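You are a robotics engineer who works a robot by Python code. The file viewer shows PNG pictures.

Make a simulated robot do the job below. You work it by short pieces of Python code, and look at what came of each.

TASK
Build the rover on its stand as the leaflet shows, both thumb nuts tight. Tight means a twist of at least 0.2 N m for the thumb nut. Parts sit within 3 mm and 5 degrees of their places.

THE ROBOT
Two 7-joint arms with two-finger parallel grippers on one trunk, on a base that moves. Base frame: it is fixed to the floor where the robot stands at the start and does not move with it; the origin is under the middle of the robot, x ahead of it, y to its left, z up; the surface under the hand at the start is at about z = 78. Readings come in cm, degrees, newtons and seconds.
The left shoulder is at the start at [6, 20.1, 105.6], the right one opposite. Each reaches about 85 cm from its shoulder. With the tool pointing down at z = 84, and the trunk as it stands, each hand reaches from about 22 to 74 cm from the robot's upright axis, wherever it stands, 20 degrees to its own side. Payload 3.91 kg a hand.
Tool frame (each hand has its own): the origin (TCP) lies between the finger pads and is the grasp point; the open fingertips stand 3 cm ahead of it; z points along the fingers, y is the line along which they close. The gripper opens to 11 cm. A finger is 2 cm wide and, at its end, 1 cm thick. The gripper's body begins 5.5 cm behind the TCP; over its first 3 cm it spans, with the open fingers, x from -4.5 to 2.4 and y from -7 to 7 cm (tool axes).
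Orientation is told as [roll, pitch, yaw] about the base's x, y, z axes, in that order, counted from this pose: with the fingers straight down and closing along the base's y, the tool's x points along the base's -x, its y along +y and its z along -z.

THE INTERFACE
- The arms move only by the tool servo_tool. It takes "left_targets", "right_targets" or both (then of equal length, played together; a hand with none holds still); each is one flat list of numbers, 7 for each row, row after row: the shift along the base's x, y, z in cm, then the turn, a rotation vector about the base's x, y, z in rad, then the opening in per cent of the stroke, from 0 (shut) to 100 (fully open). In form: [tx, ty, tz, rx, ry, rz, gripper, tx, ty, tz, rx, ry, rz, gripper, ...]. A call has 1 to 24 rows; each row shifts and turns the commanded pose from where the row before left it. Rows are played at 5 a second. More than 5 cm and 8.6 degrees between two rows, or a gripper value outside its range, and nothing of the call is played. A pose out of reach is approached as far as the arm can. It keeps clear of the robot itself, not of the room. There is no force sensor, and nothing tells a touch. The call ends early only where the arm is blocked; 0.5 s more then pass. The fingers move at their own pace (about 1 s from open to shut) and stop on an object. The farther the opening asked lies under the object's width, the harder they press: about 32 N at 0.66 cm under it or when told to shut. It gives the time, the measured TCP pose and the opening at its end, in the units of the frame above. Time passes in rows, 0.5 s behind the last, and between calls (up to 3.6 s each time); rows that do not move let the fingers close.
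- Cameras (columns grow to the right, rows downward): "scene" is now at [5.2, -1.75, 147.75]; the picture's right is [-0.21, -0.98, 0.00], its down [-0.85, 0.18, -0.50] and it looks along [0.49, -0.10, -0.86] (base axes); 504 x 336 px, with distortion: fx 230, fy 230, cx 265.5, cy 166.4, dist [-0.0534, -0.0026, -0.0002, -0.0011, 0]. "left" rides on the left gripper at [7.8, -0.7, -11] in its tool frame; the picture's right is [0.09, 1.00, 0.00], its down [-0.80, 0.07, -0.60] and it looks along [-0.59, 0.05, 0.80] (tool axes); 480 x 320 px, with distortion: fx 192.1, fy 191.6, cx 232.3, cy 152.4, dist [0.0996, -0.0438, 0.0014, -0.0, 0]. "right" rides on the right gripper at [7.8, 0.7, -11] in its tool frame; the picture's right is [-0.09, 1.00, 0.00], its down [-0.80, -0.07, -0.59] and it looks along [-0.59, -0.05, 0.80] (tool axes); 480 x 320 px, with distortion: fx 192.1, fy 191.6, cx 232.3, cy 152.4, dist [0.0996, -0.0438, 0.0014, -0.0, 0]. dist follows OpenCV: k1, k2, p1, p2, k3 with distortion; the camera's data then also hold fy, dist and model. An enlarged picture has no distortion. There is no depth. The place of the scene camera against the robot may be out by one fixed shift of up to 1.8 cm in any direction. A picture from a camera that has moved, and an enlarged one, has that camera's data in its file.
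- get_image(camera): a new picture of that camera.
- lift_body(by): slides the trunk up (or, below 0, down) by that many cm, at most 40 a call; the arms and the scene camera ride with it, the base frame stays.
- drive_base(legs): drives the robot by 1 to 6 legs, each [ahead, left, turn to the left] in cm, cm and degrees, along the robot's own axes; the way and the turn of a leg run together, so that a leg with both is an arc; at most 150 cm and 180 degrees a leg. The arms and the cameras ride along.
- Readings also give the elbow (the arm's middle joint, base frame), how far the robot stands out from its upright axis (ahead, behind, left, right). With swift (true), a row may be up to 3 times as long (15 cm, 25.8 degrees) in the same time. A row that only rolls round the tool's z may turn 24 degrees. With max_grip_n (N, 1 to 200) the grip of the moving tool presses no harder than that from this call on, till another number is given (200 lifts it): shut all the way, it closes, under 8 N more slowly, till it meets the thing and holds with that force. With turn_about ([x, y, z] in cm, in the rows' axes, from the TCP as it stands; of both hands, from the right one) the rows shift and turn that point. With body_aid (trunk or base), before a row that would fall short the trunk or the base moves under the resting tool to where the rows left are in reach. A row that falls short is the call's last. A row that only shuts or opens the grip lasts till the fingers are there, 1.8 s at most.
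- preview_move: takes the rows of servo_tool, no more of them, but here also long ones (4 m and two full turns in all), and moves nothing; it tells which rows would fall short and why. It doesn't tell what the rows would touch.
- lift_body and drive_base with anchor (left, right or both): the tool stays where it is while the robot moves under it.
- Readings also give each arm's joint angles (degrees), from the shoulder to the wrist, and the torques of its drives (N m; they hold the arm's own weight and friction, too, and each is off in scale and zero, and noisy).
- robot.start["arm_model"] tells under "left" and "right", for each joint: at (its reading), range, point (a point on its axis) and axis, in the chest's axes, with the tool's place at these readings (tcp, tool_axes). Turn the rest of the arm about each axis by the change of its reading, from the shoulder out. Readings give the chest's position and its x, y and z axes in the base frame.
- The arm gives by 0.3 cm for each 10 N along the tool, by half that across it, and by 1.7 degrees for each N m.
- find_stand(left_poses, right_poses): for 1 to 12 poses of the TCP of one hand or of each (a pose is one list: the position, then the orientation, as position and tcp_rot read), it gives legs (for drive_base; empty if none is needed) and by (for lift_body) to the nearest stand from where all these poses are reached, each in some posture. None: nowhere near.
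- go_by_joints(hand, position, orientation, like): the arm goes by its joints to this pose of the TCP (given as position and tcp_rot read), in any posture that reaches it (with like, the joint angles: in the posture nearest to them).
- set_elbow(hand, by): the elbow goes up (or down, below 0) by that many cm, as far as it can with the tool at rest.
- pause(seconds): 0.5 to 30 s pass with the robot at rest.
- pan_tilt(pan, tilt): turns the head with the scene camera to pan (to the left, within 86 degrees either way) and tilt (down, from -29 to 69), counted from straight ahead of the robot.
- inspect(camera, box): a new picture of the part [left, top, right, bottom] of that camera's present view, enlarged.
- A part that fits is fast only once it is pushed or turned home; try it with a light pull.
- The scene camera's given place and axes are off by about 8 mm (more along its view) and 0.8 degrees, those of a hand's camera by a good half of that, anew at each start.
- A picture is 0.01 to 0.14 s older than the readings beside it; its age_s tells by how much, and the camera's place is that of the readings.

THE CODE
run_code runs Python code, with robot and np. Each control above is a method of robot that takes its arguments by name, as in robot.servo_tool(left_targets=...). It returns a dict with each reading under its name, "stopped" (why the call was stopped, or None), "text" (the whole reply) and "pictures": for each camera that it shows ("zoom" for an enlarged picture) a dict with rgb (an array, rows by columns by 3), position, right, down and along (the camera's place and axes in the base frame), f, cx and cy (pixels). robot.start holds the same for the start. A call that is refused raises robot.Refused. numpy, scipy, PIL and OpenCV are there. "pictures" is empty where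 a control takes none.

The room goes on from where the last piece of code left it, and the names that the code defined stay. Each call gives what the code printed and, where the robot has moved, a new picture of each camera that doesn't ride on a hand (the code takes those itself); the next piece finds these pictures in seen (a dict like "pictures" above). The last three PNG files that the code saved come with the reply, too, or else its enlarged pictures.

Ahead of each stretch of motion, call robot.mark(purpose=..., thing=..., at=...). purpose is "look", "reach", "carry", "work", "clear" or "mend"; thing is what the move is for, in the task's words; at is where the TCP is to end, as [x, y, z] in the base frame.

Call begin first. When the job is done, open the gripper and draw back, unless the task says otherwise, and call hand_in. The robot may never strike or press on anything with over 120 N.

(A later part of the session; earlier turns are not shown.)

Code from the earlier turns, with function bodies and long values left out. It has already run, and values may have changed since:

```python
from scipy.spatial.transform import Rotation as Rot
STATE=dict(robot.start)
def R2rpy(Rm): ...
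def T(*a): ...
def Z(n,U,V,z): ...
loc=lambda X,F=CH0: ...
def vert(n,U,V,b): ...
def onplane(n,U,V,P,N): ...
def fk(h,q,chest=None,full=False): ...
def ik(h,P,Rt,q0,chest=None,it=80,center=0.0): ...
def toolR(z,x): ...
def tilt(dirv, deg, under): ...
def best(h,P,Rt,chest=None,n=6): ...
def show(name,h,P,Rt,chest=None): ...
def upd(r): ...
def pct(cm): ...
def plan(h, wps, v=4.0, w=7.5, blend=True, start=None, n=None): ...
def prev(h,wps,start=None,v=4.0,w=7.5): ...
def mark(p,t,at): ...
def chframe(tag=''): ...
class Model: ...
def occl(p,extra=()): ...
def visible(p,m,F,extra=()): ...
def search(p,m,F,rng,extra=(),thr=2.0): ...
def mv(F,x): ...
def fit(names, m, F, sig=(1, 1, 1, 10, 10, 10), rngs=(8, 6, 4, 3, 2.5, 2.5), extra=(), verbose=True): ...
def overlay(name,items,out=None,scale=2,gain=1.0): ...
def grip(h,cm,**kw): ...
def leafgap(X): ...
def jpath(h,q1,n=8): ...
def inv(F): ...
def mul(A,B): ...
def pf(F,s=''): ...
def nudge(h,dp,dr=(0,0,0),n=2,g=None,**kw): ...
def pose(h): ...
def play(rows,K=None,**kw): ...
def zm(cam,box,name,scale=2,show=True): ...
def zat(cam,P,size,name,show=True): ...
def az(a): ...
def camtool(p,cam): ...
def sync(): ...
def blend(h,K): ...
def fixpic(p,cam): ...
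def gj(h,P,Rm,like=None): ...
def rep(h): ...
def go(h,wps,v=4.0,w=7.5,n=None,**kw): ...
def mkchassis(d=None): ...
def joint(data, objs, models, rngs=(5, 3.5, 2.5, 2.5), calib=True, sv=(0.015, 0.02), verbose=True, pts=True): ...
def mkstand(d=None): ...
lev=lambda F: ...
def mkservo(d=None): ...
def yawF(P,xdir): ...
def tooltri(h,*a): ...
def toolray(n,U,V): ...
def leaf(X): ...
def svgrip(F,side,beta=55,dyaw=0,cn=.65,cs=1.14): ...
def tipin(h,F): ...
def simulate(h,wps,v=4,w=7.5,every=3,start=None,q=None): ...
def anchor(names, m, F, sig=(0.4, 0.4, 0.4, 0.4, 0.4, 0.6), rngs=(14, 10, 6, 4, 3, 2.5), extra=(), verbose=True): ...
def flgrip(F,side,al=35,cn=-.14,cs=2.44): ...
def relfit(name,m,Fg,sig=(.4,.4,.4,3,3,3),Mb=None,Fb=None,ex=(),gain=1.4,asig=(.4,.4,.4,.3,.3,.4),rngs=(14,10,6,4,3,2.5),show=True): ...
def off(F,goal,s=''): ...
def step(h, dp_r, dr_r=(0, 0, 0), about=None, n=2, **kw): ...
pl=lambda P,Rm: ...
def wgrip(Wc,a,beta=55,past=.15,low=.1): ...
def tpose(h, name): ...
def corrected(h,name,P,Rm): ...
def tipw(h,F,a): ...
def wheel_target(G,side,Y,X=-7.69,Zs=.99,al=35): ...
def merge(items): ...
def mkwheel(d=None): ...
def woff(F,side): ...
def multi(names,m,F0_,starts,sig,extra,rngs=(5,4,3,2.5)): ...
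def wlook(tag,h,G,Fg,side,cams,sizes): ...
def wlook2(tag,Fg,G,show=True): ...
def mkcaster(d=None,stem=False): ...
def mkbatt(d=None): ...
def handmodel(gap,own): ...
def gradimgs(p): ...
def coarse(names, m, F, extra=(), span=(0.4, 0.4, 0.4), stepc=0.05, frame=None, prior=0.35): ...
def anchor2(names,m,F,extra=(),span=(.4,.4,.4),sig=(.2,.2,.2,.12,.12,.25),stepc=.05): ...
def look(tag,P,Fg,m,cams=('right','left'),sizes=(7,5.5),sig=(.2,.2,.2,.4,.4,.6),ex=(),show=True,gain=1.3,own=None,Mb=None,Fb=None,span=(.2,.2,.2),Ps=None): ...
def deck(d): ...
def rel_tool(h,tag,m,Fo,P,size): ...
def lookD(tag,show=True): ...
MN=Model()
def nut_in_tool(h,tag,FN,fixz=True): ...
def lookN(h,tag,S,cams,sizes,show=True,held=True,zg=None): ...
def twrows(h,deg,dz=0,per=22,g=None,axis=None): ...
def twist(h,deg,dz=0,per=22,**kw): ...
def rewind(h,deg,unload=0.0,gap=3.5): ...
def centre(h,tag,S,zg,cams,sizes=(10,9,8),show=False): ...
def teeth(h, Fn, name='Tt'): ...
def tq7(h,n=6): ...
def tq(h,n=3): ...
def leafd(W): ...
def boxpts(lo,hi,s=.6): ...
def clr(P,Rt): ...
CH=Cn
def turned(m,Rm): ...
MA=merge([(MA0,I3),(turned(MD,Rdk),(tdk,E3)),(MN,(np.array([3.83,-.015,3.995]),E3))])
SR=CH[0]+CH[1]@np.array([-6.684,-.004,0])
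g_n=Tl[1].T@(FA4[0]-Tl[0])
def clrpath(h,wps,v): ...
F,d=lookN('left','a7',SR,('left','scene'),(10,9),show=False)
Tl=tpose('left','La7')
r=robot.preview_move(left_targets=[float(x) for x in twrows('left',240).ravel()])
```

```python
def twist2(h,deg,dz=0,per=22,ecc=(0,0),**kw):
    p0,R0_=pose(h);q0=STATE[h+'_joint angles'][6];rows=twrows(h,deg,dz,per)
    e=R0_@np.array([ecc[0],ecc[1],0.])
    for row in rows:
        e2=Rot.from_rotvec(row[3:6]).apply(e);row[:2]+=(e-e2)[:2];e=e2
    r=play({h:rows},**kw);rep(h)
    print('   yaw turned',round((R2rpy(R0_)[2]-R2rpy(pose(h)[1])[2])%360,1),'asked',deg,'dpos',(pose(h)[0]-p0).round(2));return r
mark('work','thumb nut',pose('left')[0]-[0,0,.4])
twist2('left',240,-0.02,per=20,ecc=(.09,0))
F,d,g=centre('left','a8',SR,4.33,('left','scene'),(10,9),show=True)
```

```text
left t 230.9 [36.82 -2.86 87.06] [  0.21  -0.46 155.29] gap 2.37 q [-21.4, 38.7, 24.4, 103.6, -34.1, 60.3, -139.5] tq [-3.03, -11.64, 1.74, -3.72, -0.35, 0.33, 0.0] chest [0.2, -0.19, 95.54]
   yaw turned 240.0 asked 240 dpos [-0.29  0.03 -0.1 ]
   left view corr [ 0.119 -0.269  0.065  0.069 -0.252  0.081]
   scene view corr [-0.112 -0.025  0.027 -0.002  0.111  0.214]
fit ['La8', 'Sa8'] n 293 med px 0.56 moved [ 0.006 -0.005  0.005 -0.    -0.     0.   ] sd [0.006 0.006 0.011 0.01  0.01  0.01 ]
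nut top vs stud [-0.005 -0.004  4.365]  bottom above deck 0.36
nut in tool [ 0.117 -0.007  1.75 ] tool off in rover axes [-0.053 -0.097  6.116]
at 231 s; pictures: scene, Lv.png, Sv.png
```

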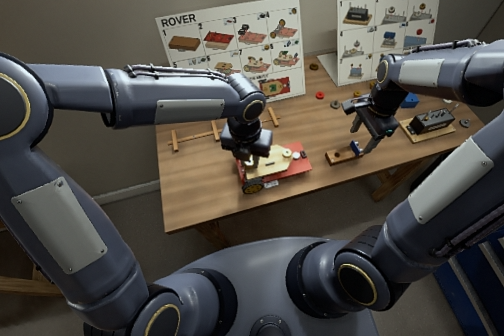

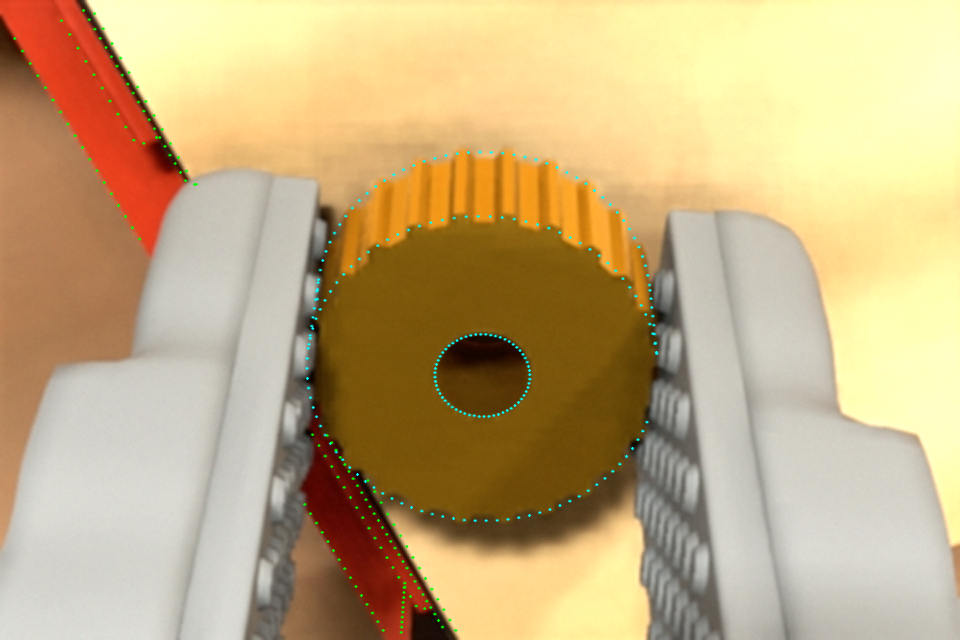

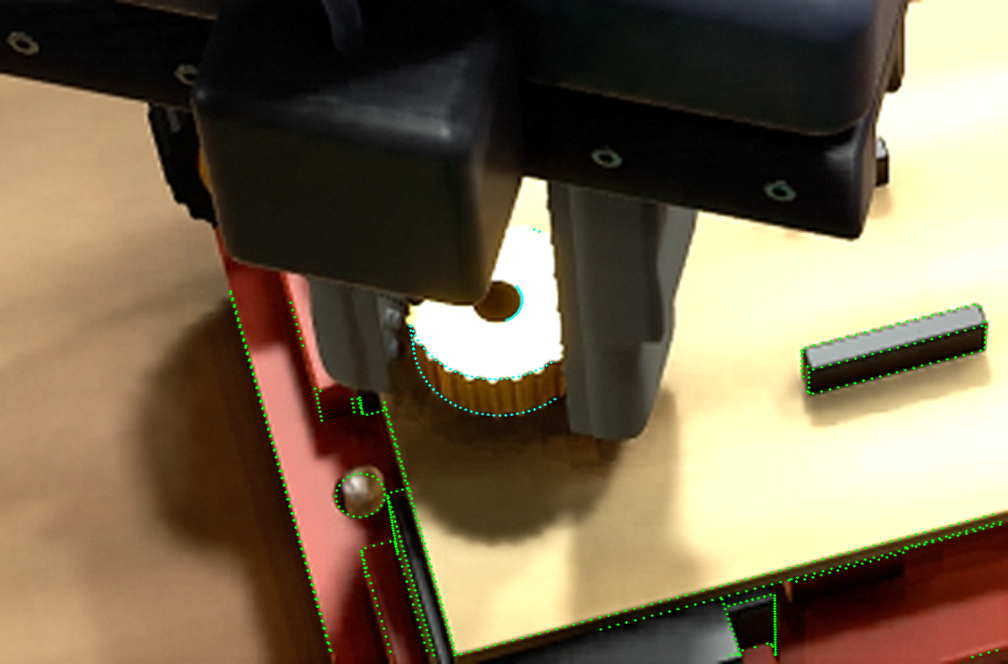

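```python
r=robot.preview_move(left_targets=[float(x) for x in twrows('left',-300).ravel()]);print(r['text'])
def stroke(h,S,tag,back,fwd,zg,unload,cams,show=False):
    rewind(h,back,unload=unload)
    F,d,g=centre(h,tag+'a',S,zg,cams,(10,9))
    if np.abs(g[:2]).max()>.35: print('off centre');return F,d,g
    Tl=pose(h);dpw=Tl[1]@np.array([g[0],g[1],0])*.6;dpw[2]=np.clip(1.7-g[2],-.15,.15)*.7
    play({h:np.array([np.r_[dpw,0,0,0,pct(3.1)],np.r_[np.zeros(6),0]])});rep(h)
    F,d,g=centre(h,tag+'b',S,zg,cams,(10,9))
    r=robot.preview_move(**{h+'_targets':[float(x) for x in twrows(h,fwd).ravel()]})
    if 'every row' not in r['text']: print(r['text']);return F,d,g
    twist2(h,fwd,-fwd/3600,per=23,ecc=(np.clip(g[0]*.7,-.15,.15),0))
    return centre(h,tag+'c',S,zg-fwd/3600,cams,(10,9),show=show)
if 'every row' in r['text']:
    F,d,g=stroke('left',SR,'a9',300,325,4.35,.15,('left','scene'),True)
```

```text
every row is in reach
left t 235.0 [36.94 -2.77 87.12] [ 0.41 -0.14 95.24] gap 3.46 q [-74.4, 47.2, -49.3, 103.4, 20.7, 55.8, 113.9] tq [-3.18, -11.14, -1.86, -4.88, -0.05, -0.14, -0.02] chest [0.15, -0.1, 95.53]
   left view corr [-0.085 -0.177  0.176  0.156 -0.147  0.328]
   scene view corr [-0.072 -0.02   0.034 -0.006  0.077  0.154]
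fit ['La9a', 'Sa9a'] n 219 med px 0.55 moved [-0.033  0.113 -0.217 -0.    -0.     0.   ] sd [0.009 0.033 0.062 0.01  0.01  0.01 ]
nut top vs stud [-0.127  0.008  4.123]  bottom above deck 0.118
nut in tool [ 0.08  -0.022  2.013] tool off in rover axes [-0.208  0.003  6.137]
left t 235.8 [36.9  -2.93 87.02] [ 0.44 -0.25 95.11] gap 2.37 q [-74.4, 47.3, -49.1, 103.3, 20.7, 55.8, 114.0] tq [-2.83, -10.85, -1.84, -4.64, 0.07, 0.05, 0.01] chest [0.15, -0.11, 95.53]
   left view corr [-0.159 -0.076  0.185  0.192 -0.234  0.441]
   scene view corr [-0.171 -0.035  0.046 -0.005  0.147  0.257]
fit ['La9b', 'Sa9b'] n 186 med px 0.48 moved [-0.007  0.119 -0.244 -0.     0.     0.   ] sd [0.011 0.037 0.069 0.01  0.01  0.01 ]
nut top vs stud [-0.17  -0.006  4.056]  bottom above deck 0.051
nut in tool [-0.036  0.024  2.025] tool off in rover axes [-0.133  0.036  6.08 ]
left t 239.3 [36.94 -2.94 86.9 ] [  0.09  -0.42 130.42] gap 2.36 q [-17.2, 40.4, 30.4, 103.4, -38.3, 62.6, -161.0] tq [-3.78, -10.76, 2.47, -3.8, -0.12, 0.2, 0.04] chest [0.17, -0.08, 95.58]
   yaw turned 324.7 asked 325 dpos [ 0.04 -0.01 -0.12]
   left view corr [-0.088 -0.133  0.121  0.137  0.14  -0.29 ]
   scene view corr [-0.15  -0.027  0.043 -0.002  0.135  0.264]
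fit ['La9c', 'Sa9c'] n 297 med px 0.61 moved [ 0.006 -0.002  0.002 -0.    -0.     0.   ] sd [0.006 0.006 0.011 0.01  0.01  0.01 ]
nut top vs stud [-0.008 -0.004  4.252]  bottom above deck 0.247
nut in tool [0.096 0.002 1.733] tool off in rover axes [-0.081 -0.053  5.985]
at 239 s; pictures: scene, Lv.png, Sv.png
```

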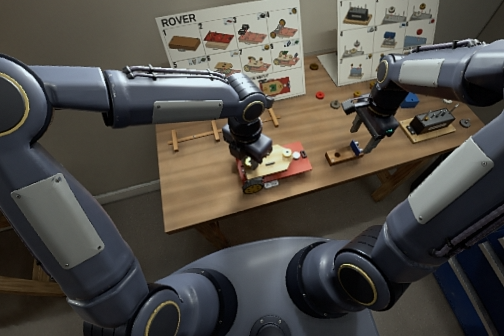

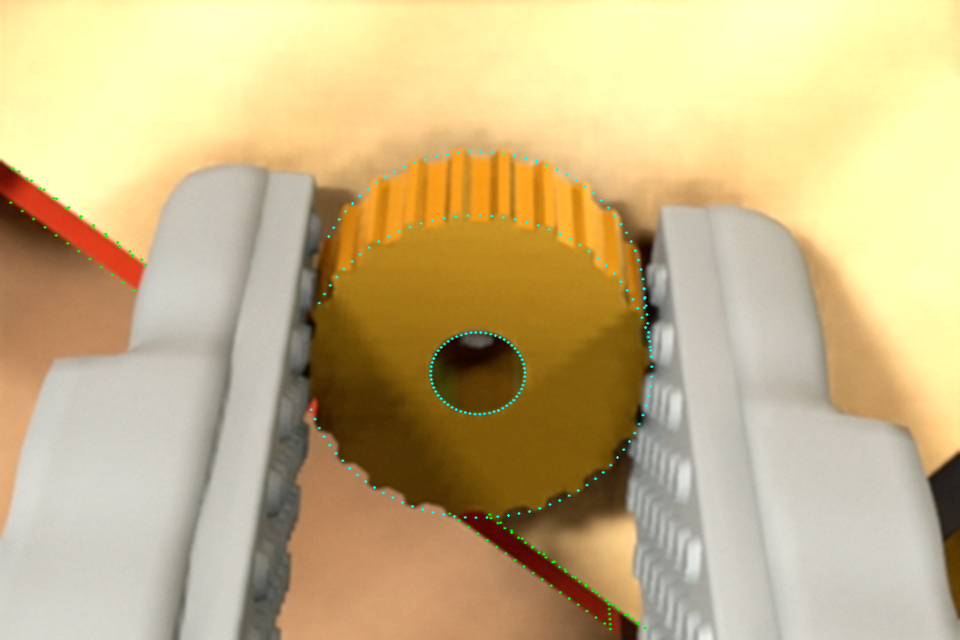

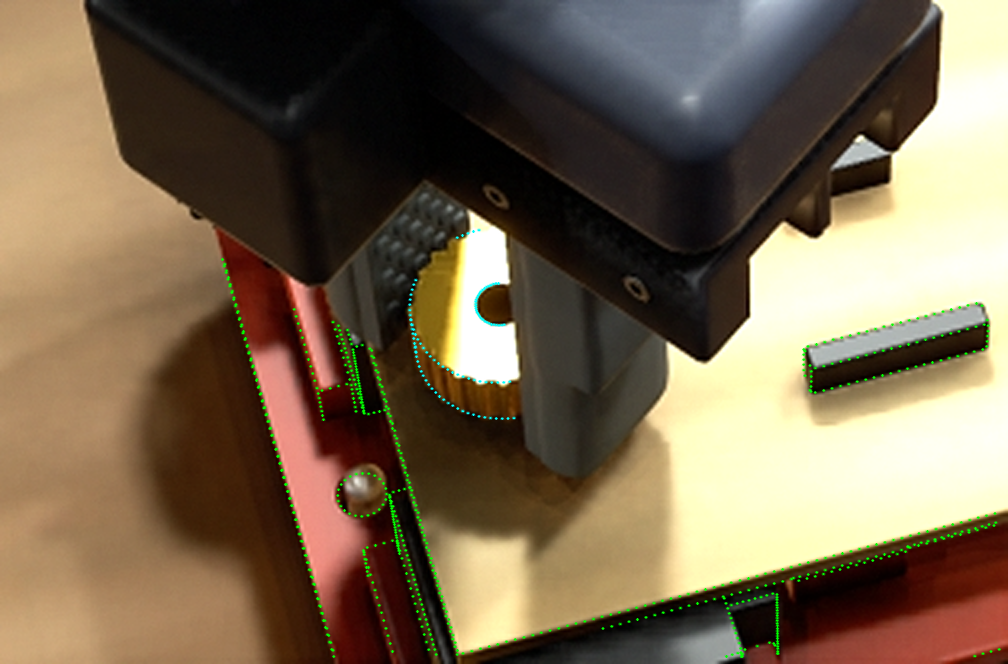

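```python
def gax(h,tag,S,zg):
    n=h[0].upper()+tag;zat(h,S+[0,0,3.5]+(CH[0]-S)*.25,10,n,show=False);anchor2([n],MA,CH,extra=[(MN,(S+[0,0,zg],np.eye(3)))])
    Tl=tpose(h,n);g=Tl[1].T@(S+[0,0,zg]-Tl[0]);print('nut in tool',g.round(3));return g
def regrip(h,S,tag,back,zg,unload):
    rewind(h,back,unload=unload);g=gax(h,tag+'a',S,zg)
    assert np.abs(g[:2]).max()<.4
    Tl=pose(h);dpw=Tl[1]@np.array([g[0]-.06,g[1],0])*.6;dpw[2]=np.clip(1.7-g[2],-.15,.15)*.7
    play({h:np.array([np.r_[dpw,0,0,0,pct(3.1)],np.r_[np.zeros(6),0]])});rep(h)
    return gax(h,tag+'b',S,zg)
g=regrip('left',SR,'a10',325,4.255,.08)
twist2('left',325,-.09,per=23,ecc=(np.clip(g[0]*.7,-.15,.15),0))
F,d,g=centre('left','a10c',SR,4.165,('left','scene'),(10,9),show=True)
```

```text
left t 244.3 [37.02 -2.79 86.91] [ 0.23 -0.36 95.27] gap 3.45 q [-74.2, 47.2, -48.8, 103.5, 20.3, 55.4, 114.4] tq [-2.85, -11.42, -2.2, -5.1, -0.04, -0.03, 0.04] chest [0.15, -0.11, 95.55]
nut in tool [0.22  0.047 1.703]
left t 245.1 [37.04 -2.86 86.85] [ 0.24 -0.47 95.26] gap 2.39 q [-74.2, 47.5, -48.7, 103.3, 20.4, 55.4, 114.5] tq [-3.06, -11.0, -2.19, -5.43, 0.0, -0.01, 0.04] chest [0.15, -0.11, 95.55]
nut in tool [0.066 0.017 1.641]
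left t 248.7 [36.93 -3.   86.76] [  0.07  -0.12 130.02] gap 2.39 q [-16.8, 40.4, 30.9, 103.8, -38.9, 62.1, -160.9] tq [-4.04, -11.9, 3.28, -3.15, 0.18, 0.66, 0.07] chest [0.2, -0.1, 95.58]
   yaw turned 325.2 asked 325 dpos [-0.11 -0.14 -0.09]
   left view corr [-0.122 -0.143  0.13   0.146  0.08  -0.146]
   scene view corr [-0.218 -0.047  0.053 -0.001  0.189  0.351]
fit ['La10c', 'Sa10c'] n 299 med px 0.57 moved [-0.032 -0.004 -0.005 -0.    -0.     0.   ] sd [0.006 0.006 0.011 0.01  0.01  0.01 ]
nut top vs stud [-0.009 -0.001  4.15 ]  bottom above deck 0.145
nut in tool [ 0.045 -0.002  1.679] tool off in rover axes [-0.046 -0.029  5.83 ]
at 249 s; pictures: scene, Lv.png, Sv.png
```

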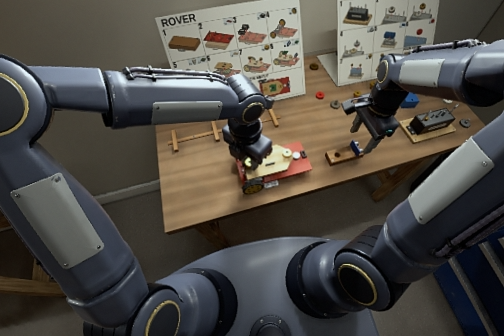

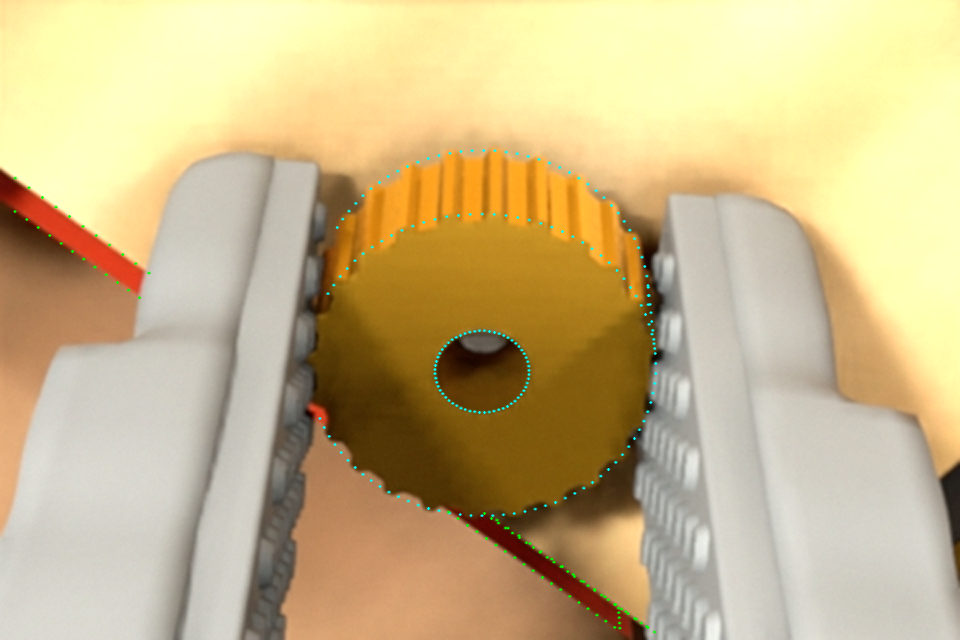

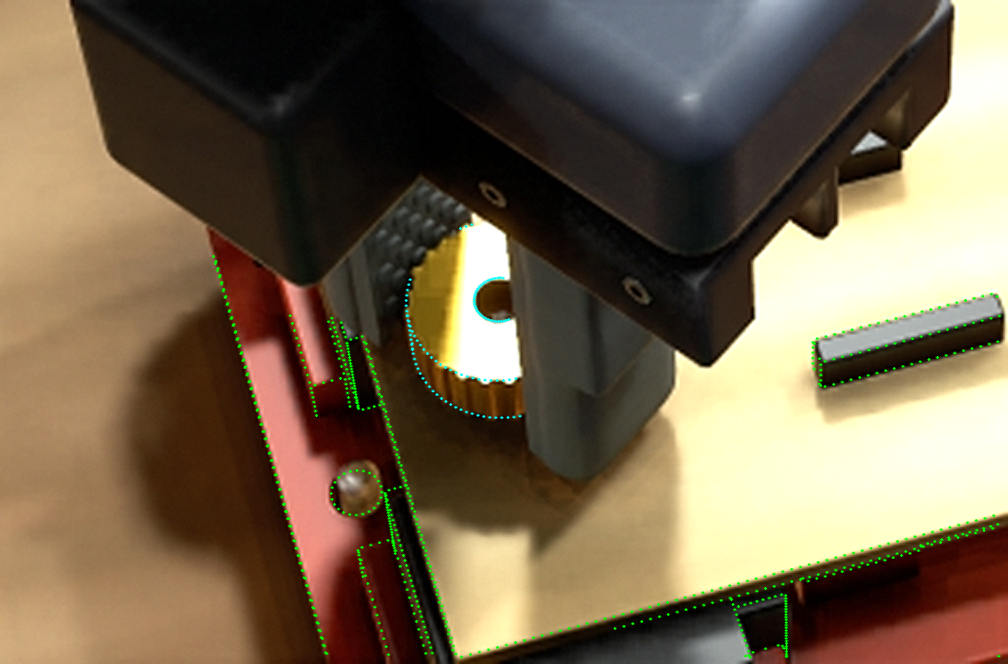

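```python
g=regrip('left',SR,'a11',325,4.16,.08)
twist2('left',325,-.09,per=23,ecc=(np.clip(g[0]*.7,-.15,.15),0))
F,d,g=centre('left','a11c',SR,4.07,('left','scene'),(10,9),show=True)
```

```text
left t 253.0 [36.95 -2.81 86.78] [ 0.33 -0.39 95.11] gap 3.48 q [-73.8, 47.1, -48.1, 103.5, 19.9, 55.2, 114.7] tq [-2.82, -10.35, -2.01, -5.47, 0.1, 0.03, 0.06] chest [0.16, -0.11, 95.48]
nut in tool [ 0.136 -0.003  1.627]
left t 253.8 [36.99 -2.95 86.92] [ 0.31 -0.52 95.25] gap 2.4 q [-73.9, 47.2, -48.1, 103.2, 19.9, 55.4, 115.0] tq [-3.83, -11.02, -1.79, -4.98, 0.13, -0.06, 0.01] chest [0.16, -0.11, 95.48]
nut in tool [0.049 0.017 1.689]
left t 257.4 [36.94 -2.97 86.77] [  0.15  -0.12 130.12] gap 2.4 q [-16.3, 40.7, 31.4, 103.8, -39.3, 62.3, -160.6] tq [-3.8, -12.87, 3.37, -4.83, -0.21, 0.44, 0.07] chest [0.19, -0.1, 95.56]
   yaw turned 325.1 asked 325 dpos [-0.05 -0.02 -0.16]
   left view corr [-0.069 -0.195  0.158  0.186 -0.037 -0.04 ]
   scene view corr [-0.221 -0.046  0.053 -0.002  0.189  0.349]
fit ['La11c', 'Sa11c'] n 302 med px 0.6 moved [-0.029 -0.017 -0.038 -0.    -0.     0.   ] sd [0.006 0.006 0.011 0.01  0.01  0.01 ]
nut top vs stud [ 0.004 -0.     4.062]  bottom above deck 0.057
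nut in tool [0.039 0.005 1.721] tool off in rover axes [-0.034 -0.017  5.782]
at 257 s; pictures: scene, Lv.png, Sv.png
```

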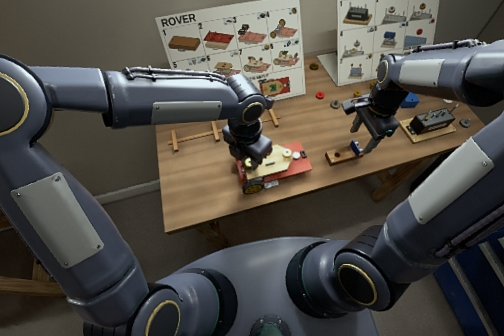

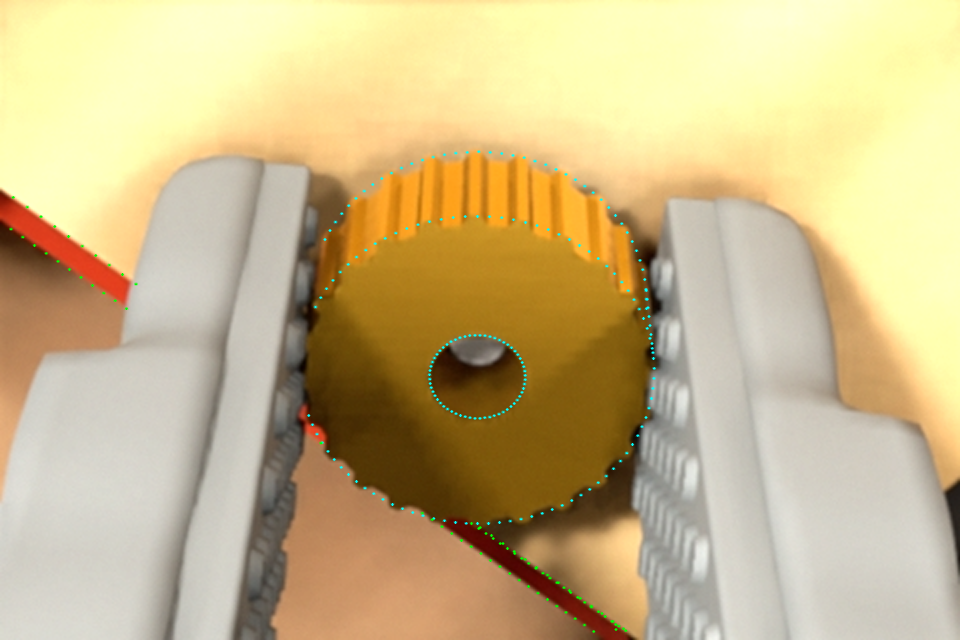

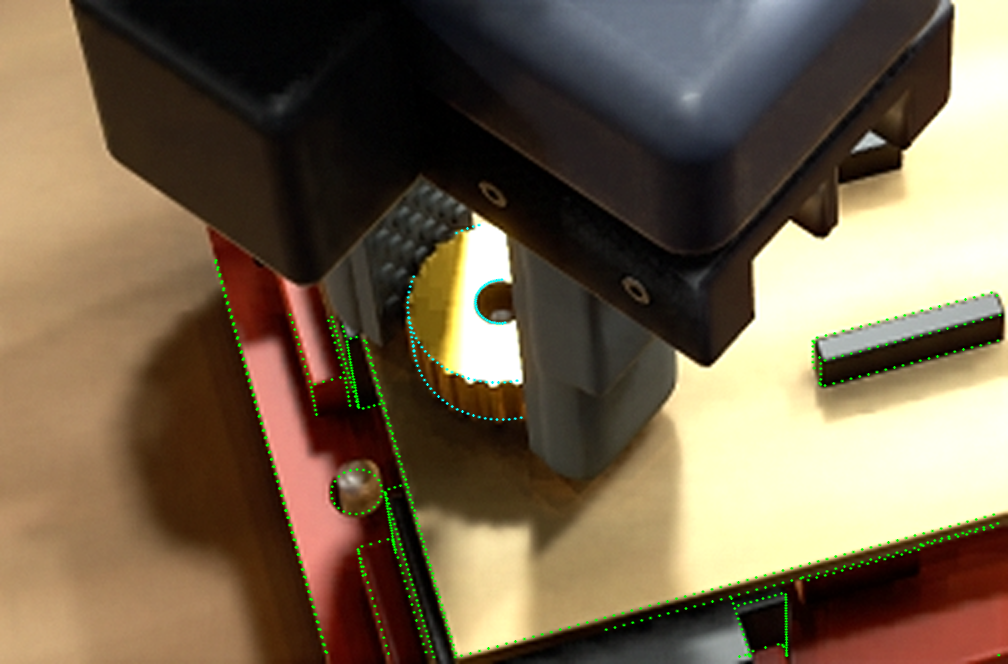

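```python
g=regrip('left',SR,'a12',340,4.065,.08)
ex_=np.clip(g[0]*.7,-.15,.15)
PN=SR+[0,0,3.5]
zat('left',PN,2.5,'Lt0')
twist2('left',210,-.05,per=21,ecc=(ex_,0))
zat('left',PN,2.5,'Lt1')
F,d,g=centre('left','a12c',SR,4.02,('left','scene'),(10,9))
```

```text
left t 261.8 [36.89 -2.97 86.7 ] [  0.31  -0.37 110.34] gap 3.5 q [-75.8, 48.9, -51.2, 103.5, 23.4, 56.0, 127.2] tq [-3.54, -10.95, -2.5, -5.15, 0.09, -0.1, 0.09] chest [0.03, -0.12, 95.65]
nut in tool [-0.022 -0.157  1.792]
left t 262.4 [36.98 -3.09 86.75] [  0.23  -0.39 110.38] gap 2.37 q [-75.5, 49.1, -51.1, 103.3, 23.4, 56.0, 127.1] tq [-3.62, -11.12, -2.61, -4.79, -0.04, -0.18, 0.09] chest [0.03, -0.12, 95.65]
nut in tool [-0.002 -0.005  1.683]
left t 265.0 [37.09 -2.96 86.64] [   0.24   -0.35 -100.02] gap 2.35 q [-37.5, 36.5, 2.5, 104.0, -20.7, 54.1, -46.0] tq [-3.24, -11.06, 0.7, -4.52, -0.29, 0.15, -0.03] chest [0.04, -0.11, 95.61]
   yaw turned 210.4 asked 210 dpos [ 0.11  0.13 -0.1 ]
   left view corr [-0.07  -0.042  0.179  0.215  0.244  0.124]
   scene view corr [-0.067 -0.001  0.016 -0.006  0.058  0.113]
fit ['La12c', 'Sa12c'] n 216 med px 0.53 moved [-0.005 -0.114 -0.234  0.    -0.     0.   ] sd [0.007 0.029 0.052 0.01  0.01  0.01 ]
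nut top vs stud [ 0.142 -0.025  3.736]  bottom above deck -0.269
nut in tool [-0.165  0.008  1.989] tool off in rover axes [-0.027 -0.005  5.725]
at 265 s; pictures: scene, Lt0.png, Lt1.png
```

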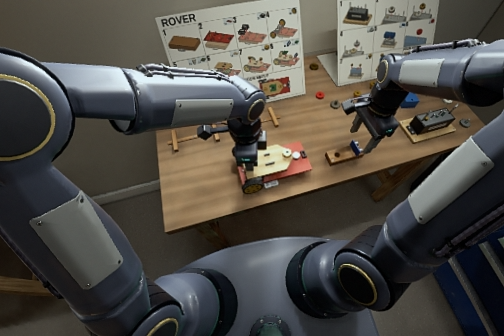

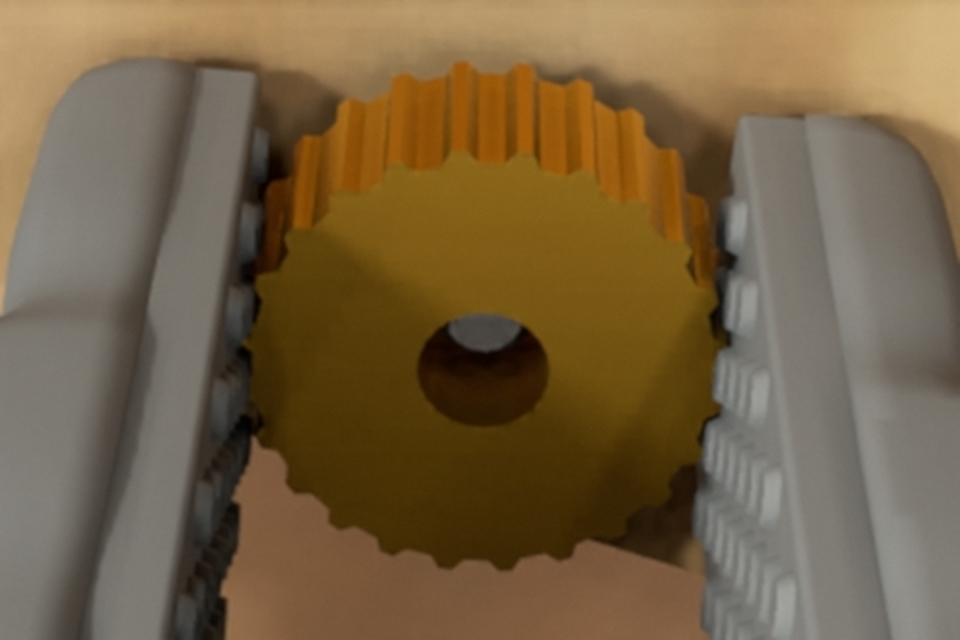

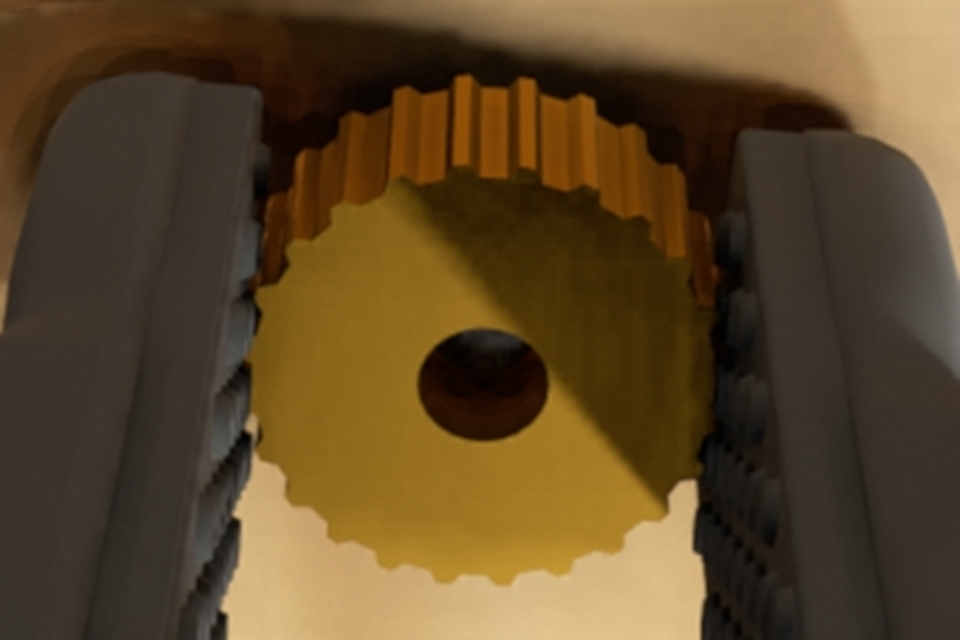

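```python
twist2('left',55,-.01,per=12)
zat('left',PN,2.5,'Lt1')
```

```text
left t 266.7 [37.19 -2.97 86.77] [   0.26   -0.34 -154.99] gap 2.35 q [-27.3, 37.6, 16.0, 103.8, -29.3, 57.2, -93.8] tq [-3.91, -10.96, 2.96, -3.28, 0.06, 0.61, -0.14] chest [0.08, -0.11, 95.62]
   yaw turned 55.0 asked 55 dpos [ 0.11 -0.    0.13]
at 267 s; pictures: scene, Lt1.png
```

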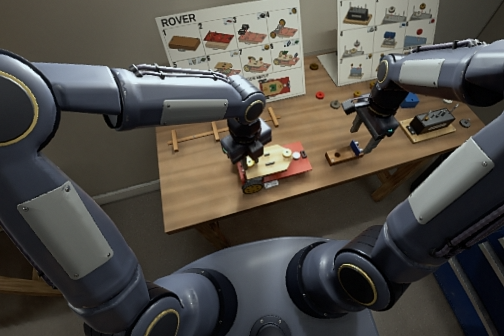

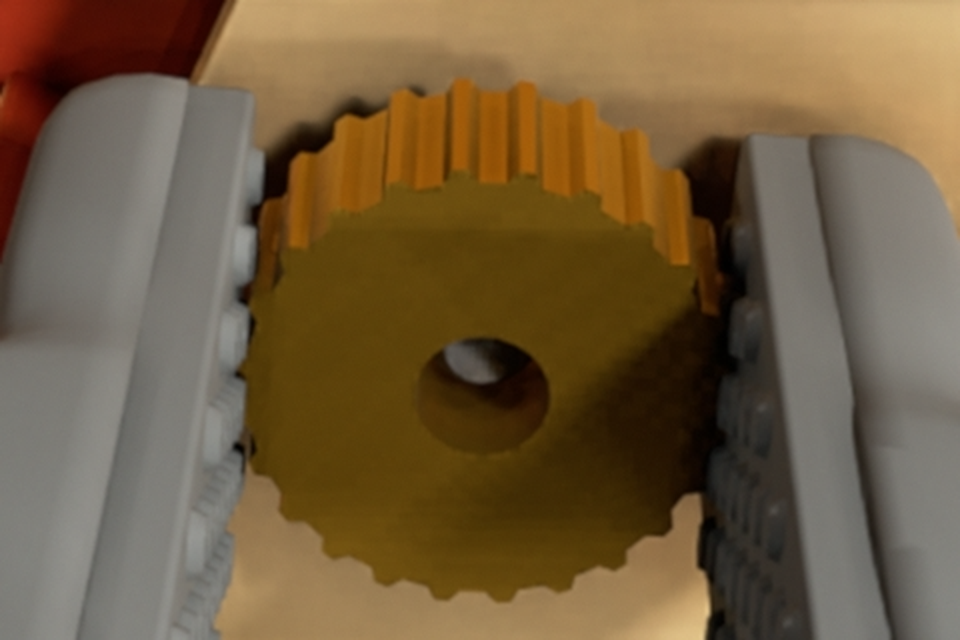

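```python
twist2('left',50,0,per=11)
zat('left',PN,2.5,'Lt1')
F,d,g=centre('left','a13',SR,4.0,('left','scene'),(10,9))
print(STATE["left joints allow a turn about the tool's z of"])
```

```text
left t 268.2 [36.87 -2.92 86.63] [  0.21  -0.4  155.27] gap 2.39 q [-19.8, 39.5, 26.4, 103.7, -35.8, 60.6, -138.2] tq [-4.21, -11.76, 2.27, -3.42, 0.0, 0.45, -0.07] chest [0.06, -0.1, 95.62]
   yaw turned 49.7 asked 50 dpos [-0.33  0.05 -0.14]
   left view corr [ 0.03  -0.203  0.034 -0.027 -0.077 -0.147]
   scene view corr [-0.013 -0.002  0.011 -0.004  0.018  0.055]
fit ['La13', 'Sa13'] n 294 med px 0.47 moved [ 0.01   0.001  0.008 -0.    -0.     0.   ] sd [0.006 0.005 0.011 0.01  0.01  0.01 ]
nut top vs stud [-0.011  0.001  4.038]  bottom above deck 0.033
nut in tool [ 0.111 -0.007  1.725] tool off in rover axes [-0.056 -0.087  5.764]
[50.0, -360.0]
at 268 s; pictures: scene, Lt1.png
```

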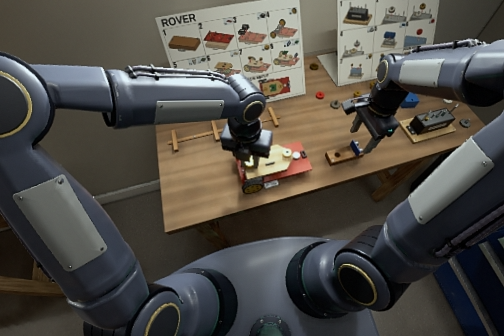

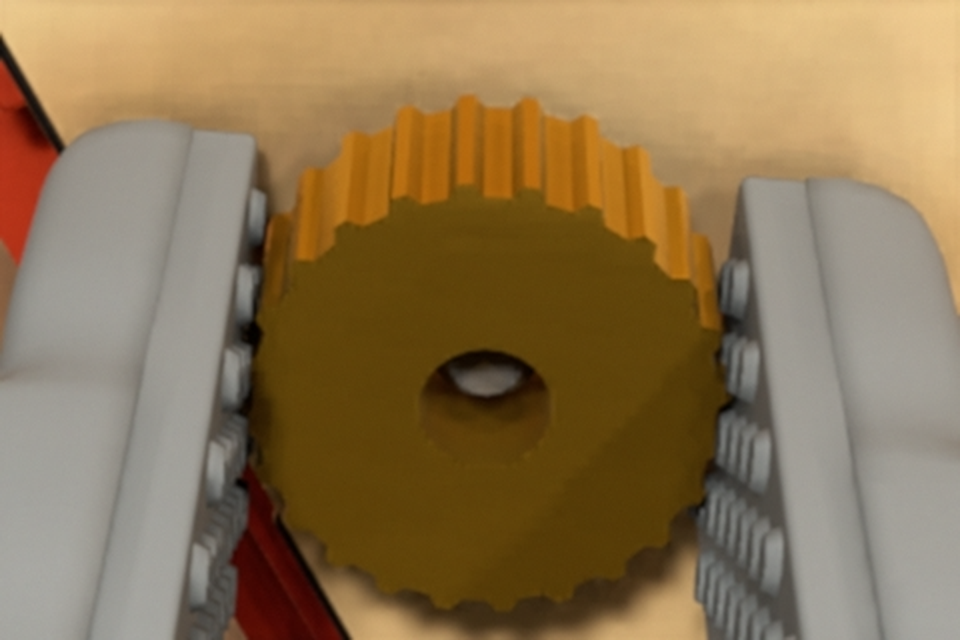

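```python
twist2('left',30,0,per=11,ecc=(.08,0))
zat('left',PN,2.5,'Lt1');tq('left',2)
F,d,g=centre('left','a14',SR,4.0,('left','scene'),(10,9))
print(STATE["left joints allow a turn about the tool's z of"])
```

```text
left t 269.1 [36.91 -2.74 86.72] [  0.25  -0.67 125.51] gap 2.35 q [-15.3, 41.4, 32.9, 103.5, -40.2, 63.4, -164.6] tq [-4.09, -12.7, 3.53, -4.72, -0.36, 0.32, -0.25] chest [0.06, -0.1, 95.61]
   yaw turned 29.8 asked 30 dpos [0.05 0.18 0.1 ]
   j7 torque [-0.25, -0.11, -0.04] -0.133
   left view corr [ 0.048 -0.017  0.116  0.12  -0.149  0.037]
   scene view corr [ 0.026 -0.004  0.019 -0.003 -0.011  0.006]
fit ['La14', 'Sa14'] n 302 med px 0.53 moved [-0.028 -0.007 -0.029 -0.     0.     0.   ] sd [0.006 0.006 0.013 0.01  0.01  0.01 ]
nut top vs stud [-0.006  0.001  4.001]  bottom above deck -0.004
nut in tool [ 0.156 -0.003  1.716] tool off in rover axes [-0.13  -0.07   5.718]
[20.0, -360.0]
at 270 s; pictures: scene, Lt1.png
```

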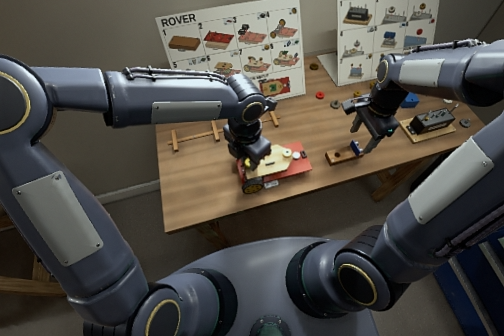

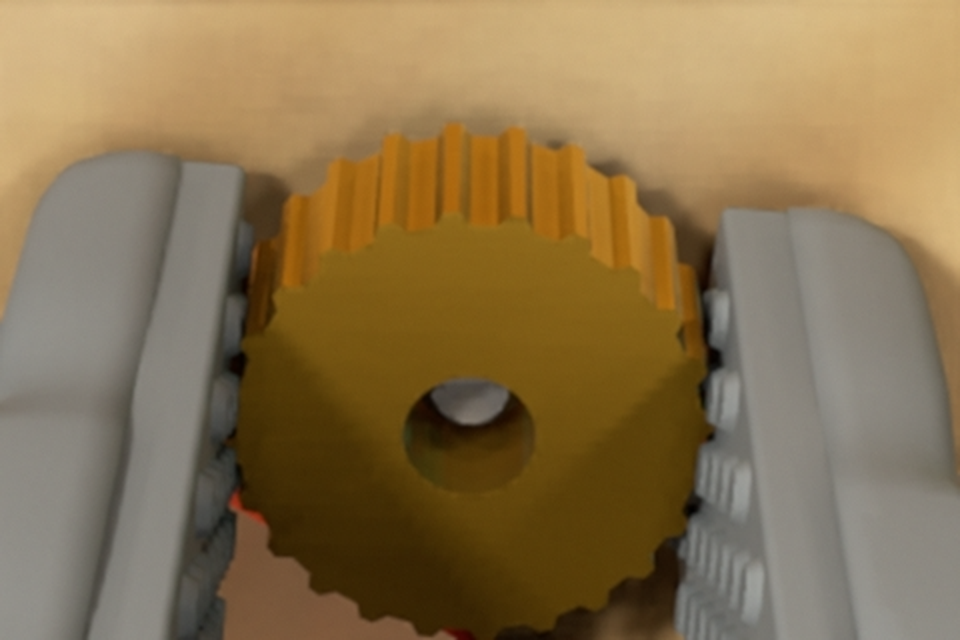

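```python
rows=twrows('left',15,0,per=8);r=robot.preview_move(left_targets=[float(x) for x in rows.ravel()]);print(r['text'])
if 'every row' in r['text']:
    twist2('left',15,0,per=8,ecc=(.1,0))
    zat('left',PN,2.5,'Lt1')
```

```text
every row is in reach
left t 271.0 [36.88 -2.8  86.76] [  0.18  -0.44 110.37] gap 2.35 q [-5.6, 47.0, 47.4, 103.8, -50.1, 69.9, -172.2] tq [-5.16, -12.25, 5.1, -4.53, 0.25, -0.34, -0.09] chest [0.04, -0.01, 95.68]
   yaw turned 14.9 asked 15 dpos [-0.15  0.12  0.21]
at 271 s; pictures: scene, Lt1.png
```

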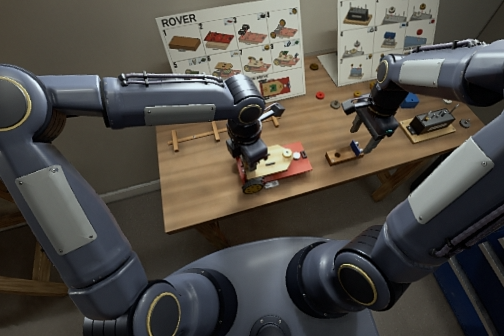

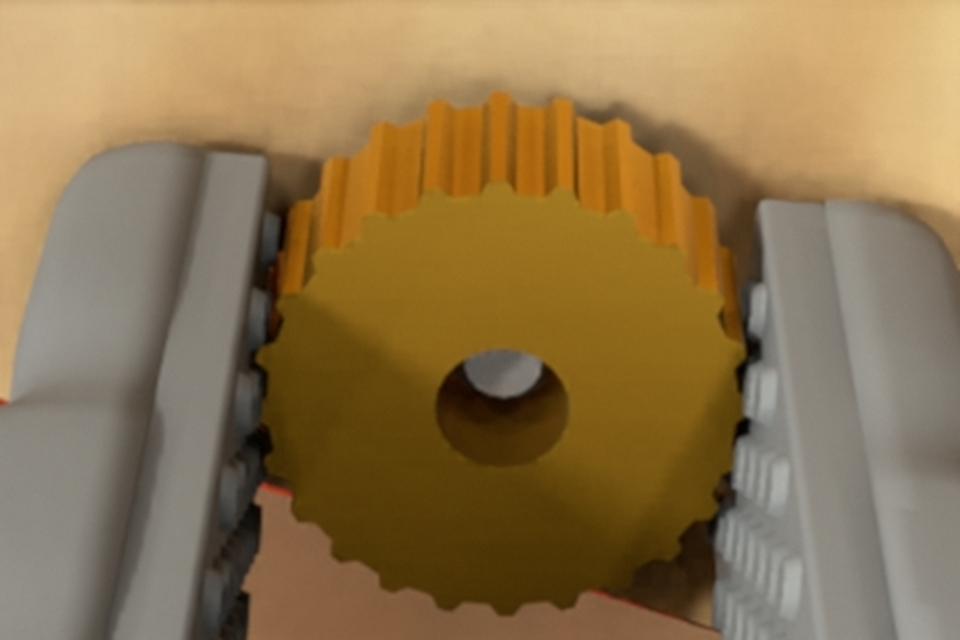

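```python
g=regrip('left',SR,'a15',200,4.0,.08)
print('free/closed j7',STATE['left_joint torques'][6])
zat('left',PN,2.5,'Lt0')
twist2('left',11,0,per=6)
zat('left',PN,2.5,'Lt1')
twist2('left',11,0,per=6)
zat('left',PN,2.5,'Lt2')
```

```text
left t 274.2 [36.94 -2.87 86.75] [ -0.    -0.45 -49.71] gap 3.47 q [-36.3, 36.4, 3.9, 104.2, -21.8, 54.2, 5.1] tq [-3.47, -11.78, 1.99, -4.84, -0.05, -0.04, -0.01] chest [0.02, -0.04, 95.66]
nut in tool [-0.205 -0.229  1.773]
left t 275.1 [36.92 -3.02 86.7 ] [ -0.03  -0.27 -50.08] gap 2.35 q [-36.5, 36.7, 4.1, 103.9, -21.9, 54.4, 5.0] tq [-3.85, -11.44, 1.44, -4.79, -0.03, 0.05, 0.07] chest [0.02, -0.05, 95.66]
nut in tool [-0.063 -0.05   1.754]
free/closed j7 0.07
left t 276.5 [36.84 -3.01 86.69] [ -0.12  -0.06 -60.53] gap 2.36 q [-34.6, 36.9, 6.6, 103.8, -23.5, 55.1, -4.1] tq [-5.97, -11.39, 3.44, -5.8, 0.34, -0.46, -0.05] chest [0.03, -0.02, 95.66]
   yaw turned 10.4 asked 11 dpos [-0.09  0.01 -0.01]
left t 277.3 [37.17 -3.04 86.67] [ -0.02  -0.66 -71.65] gap 2.38 q [-32.6, 36.9, 9.3, 104.0, -25.2, 55.2, -13.7] tq [-5.06, -12.12, 3.05, -4.19, 0.29, 0.12, -0.05] chest [0.05, -0.04, 95.66]
   yaw turned 11.1 asked 11 dpos [ 0.33 -0.03 -0.02]
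at 277 s; pictures: scene, Lt0.png, Lt1.png, Lt2.png
```

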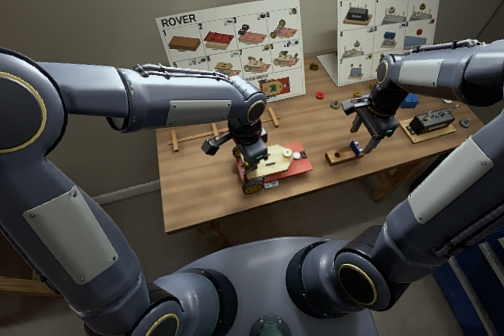

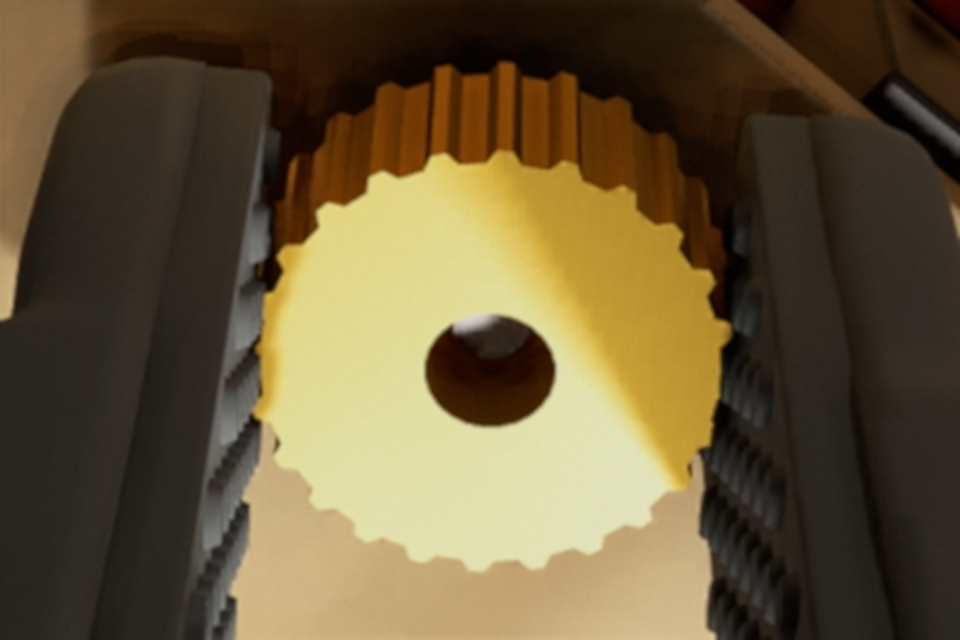

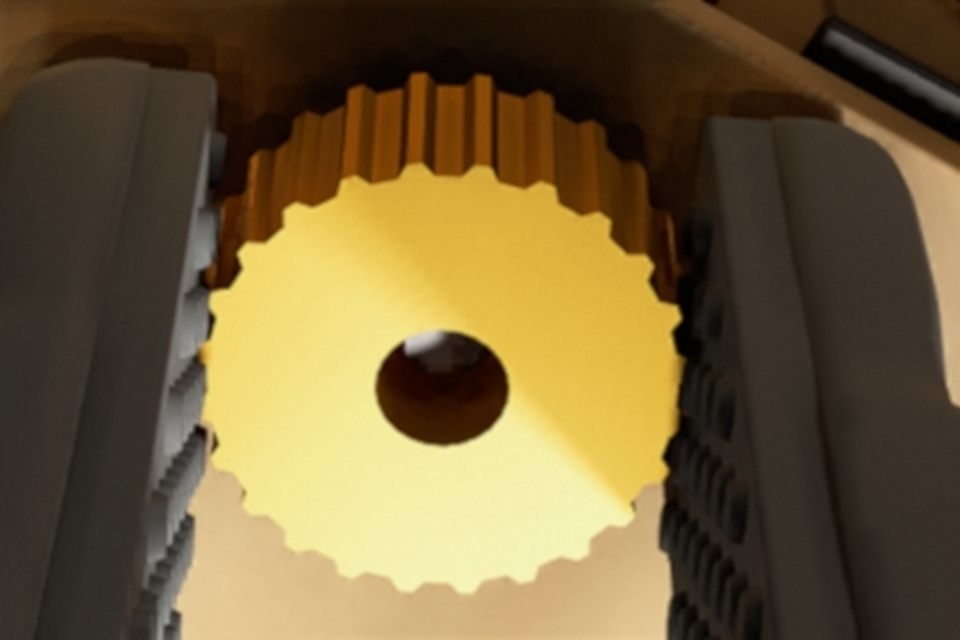

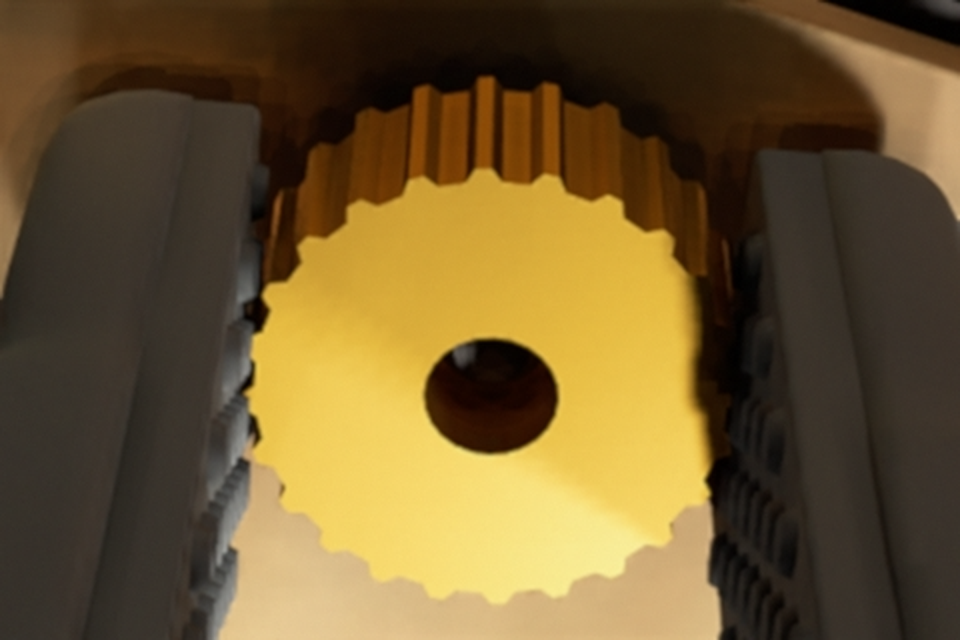

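```python
play({'left':np.array([np.r_[np.zeros(6),0]])},max_grip_n=200);rep('left')
zat('left',PN,2.5,'Lt0')
twist2('left',22,0,per=23)
zat('left',PN,2.5,'Lt1')
```

```text
left t 277.6 [37.15 -3.05 86.67] [ -0.02  -0.65 -71.63] gap 2.38 q [-32.6, 36.9, 9.3, 104.0, -25.2, 55.1, -13.7] tq [-4.84, -11.81, 2.73, -4.38, 0.29, 0.2, -0.08] chest [0.05, -0.05, 95.66]
left t 278.2 [37.11 -3.18 86.64] [  0.02  -0.52 -93.36] gap 2.36 q [-28.8, 37.5, 14.4, 103.8, -28.4, 56.6, -32.9] tq [-4.74, -10.5, 3.15, -4.01, 0.14, 0.09, -0.27] chest [0.04, -0.03, 95.67]
   yaw turned 21.7 asked 22 dpos [-0.04 -0.13 -0.03]
at 278 s; pictures: scene, Lt0.png, Lt1.png
```

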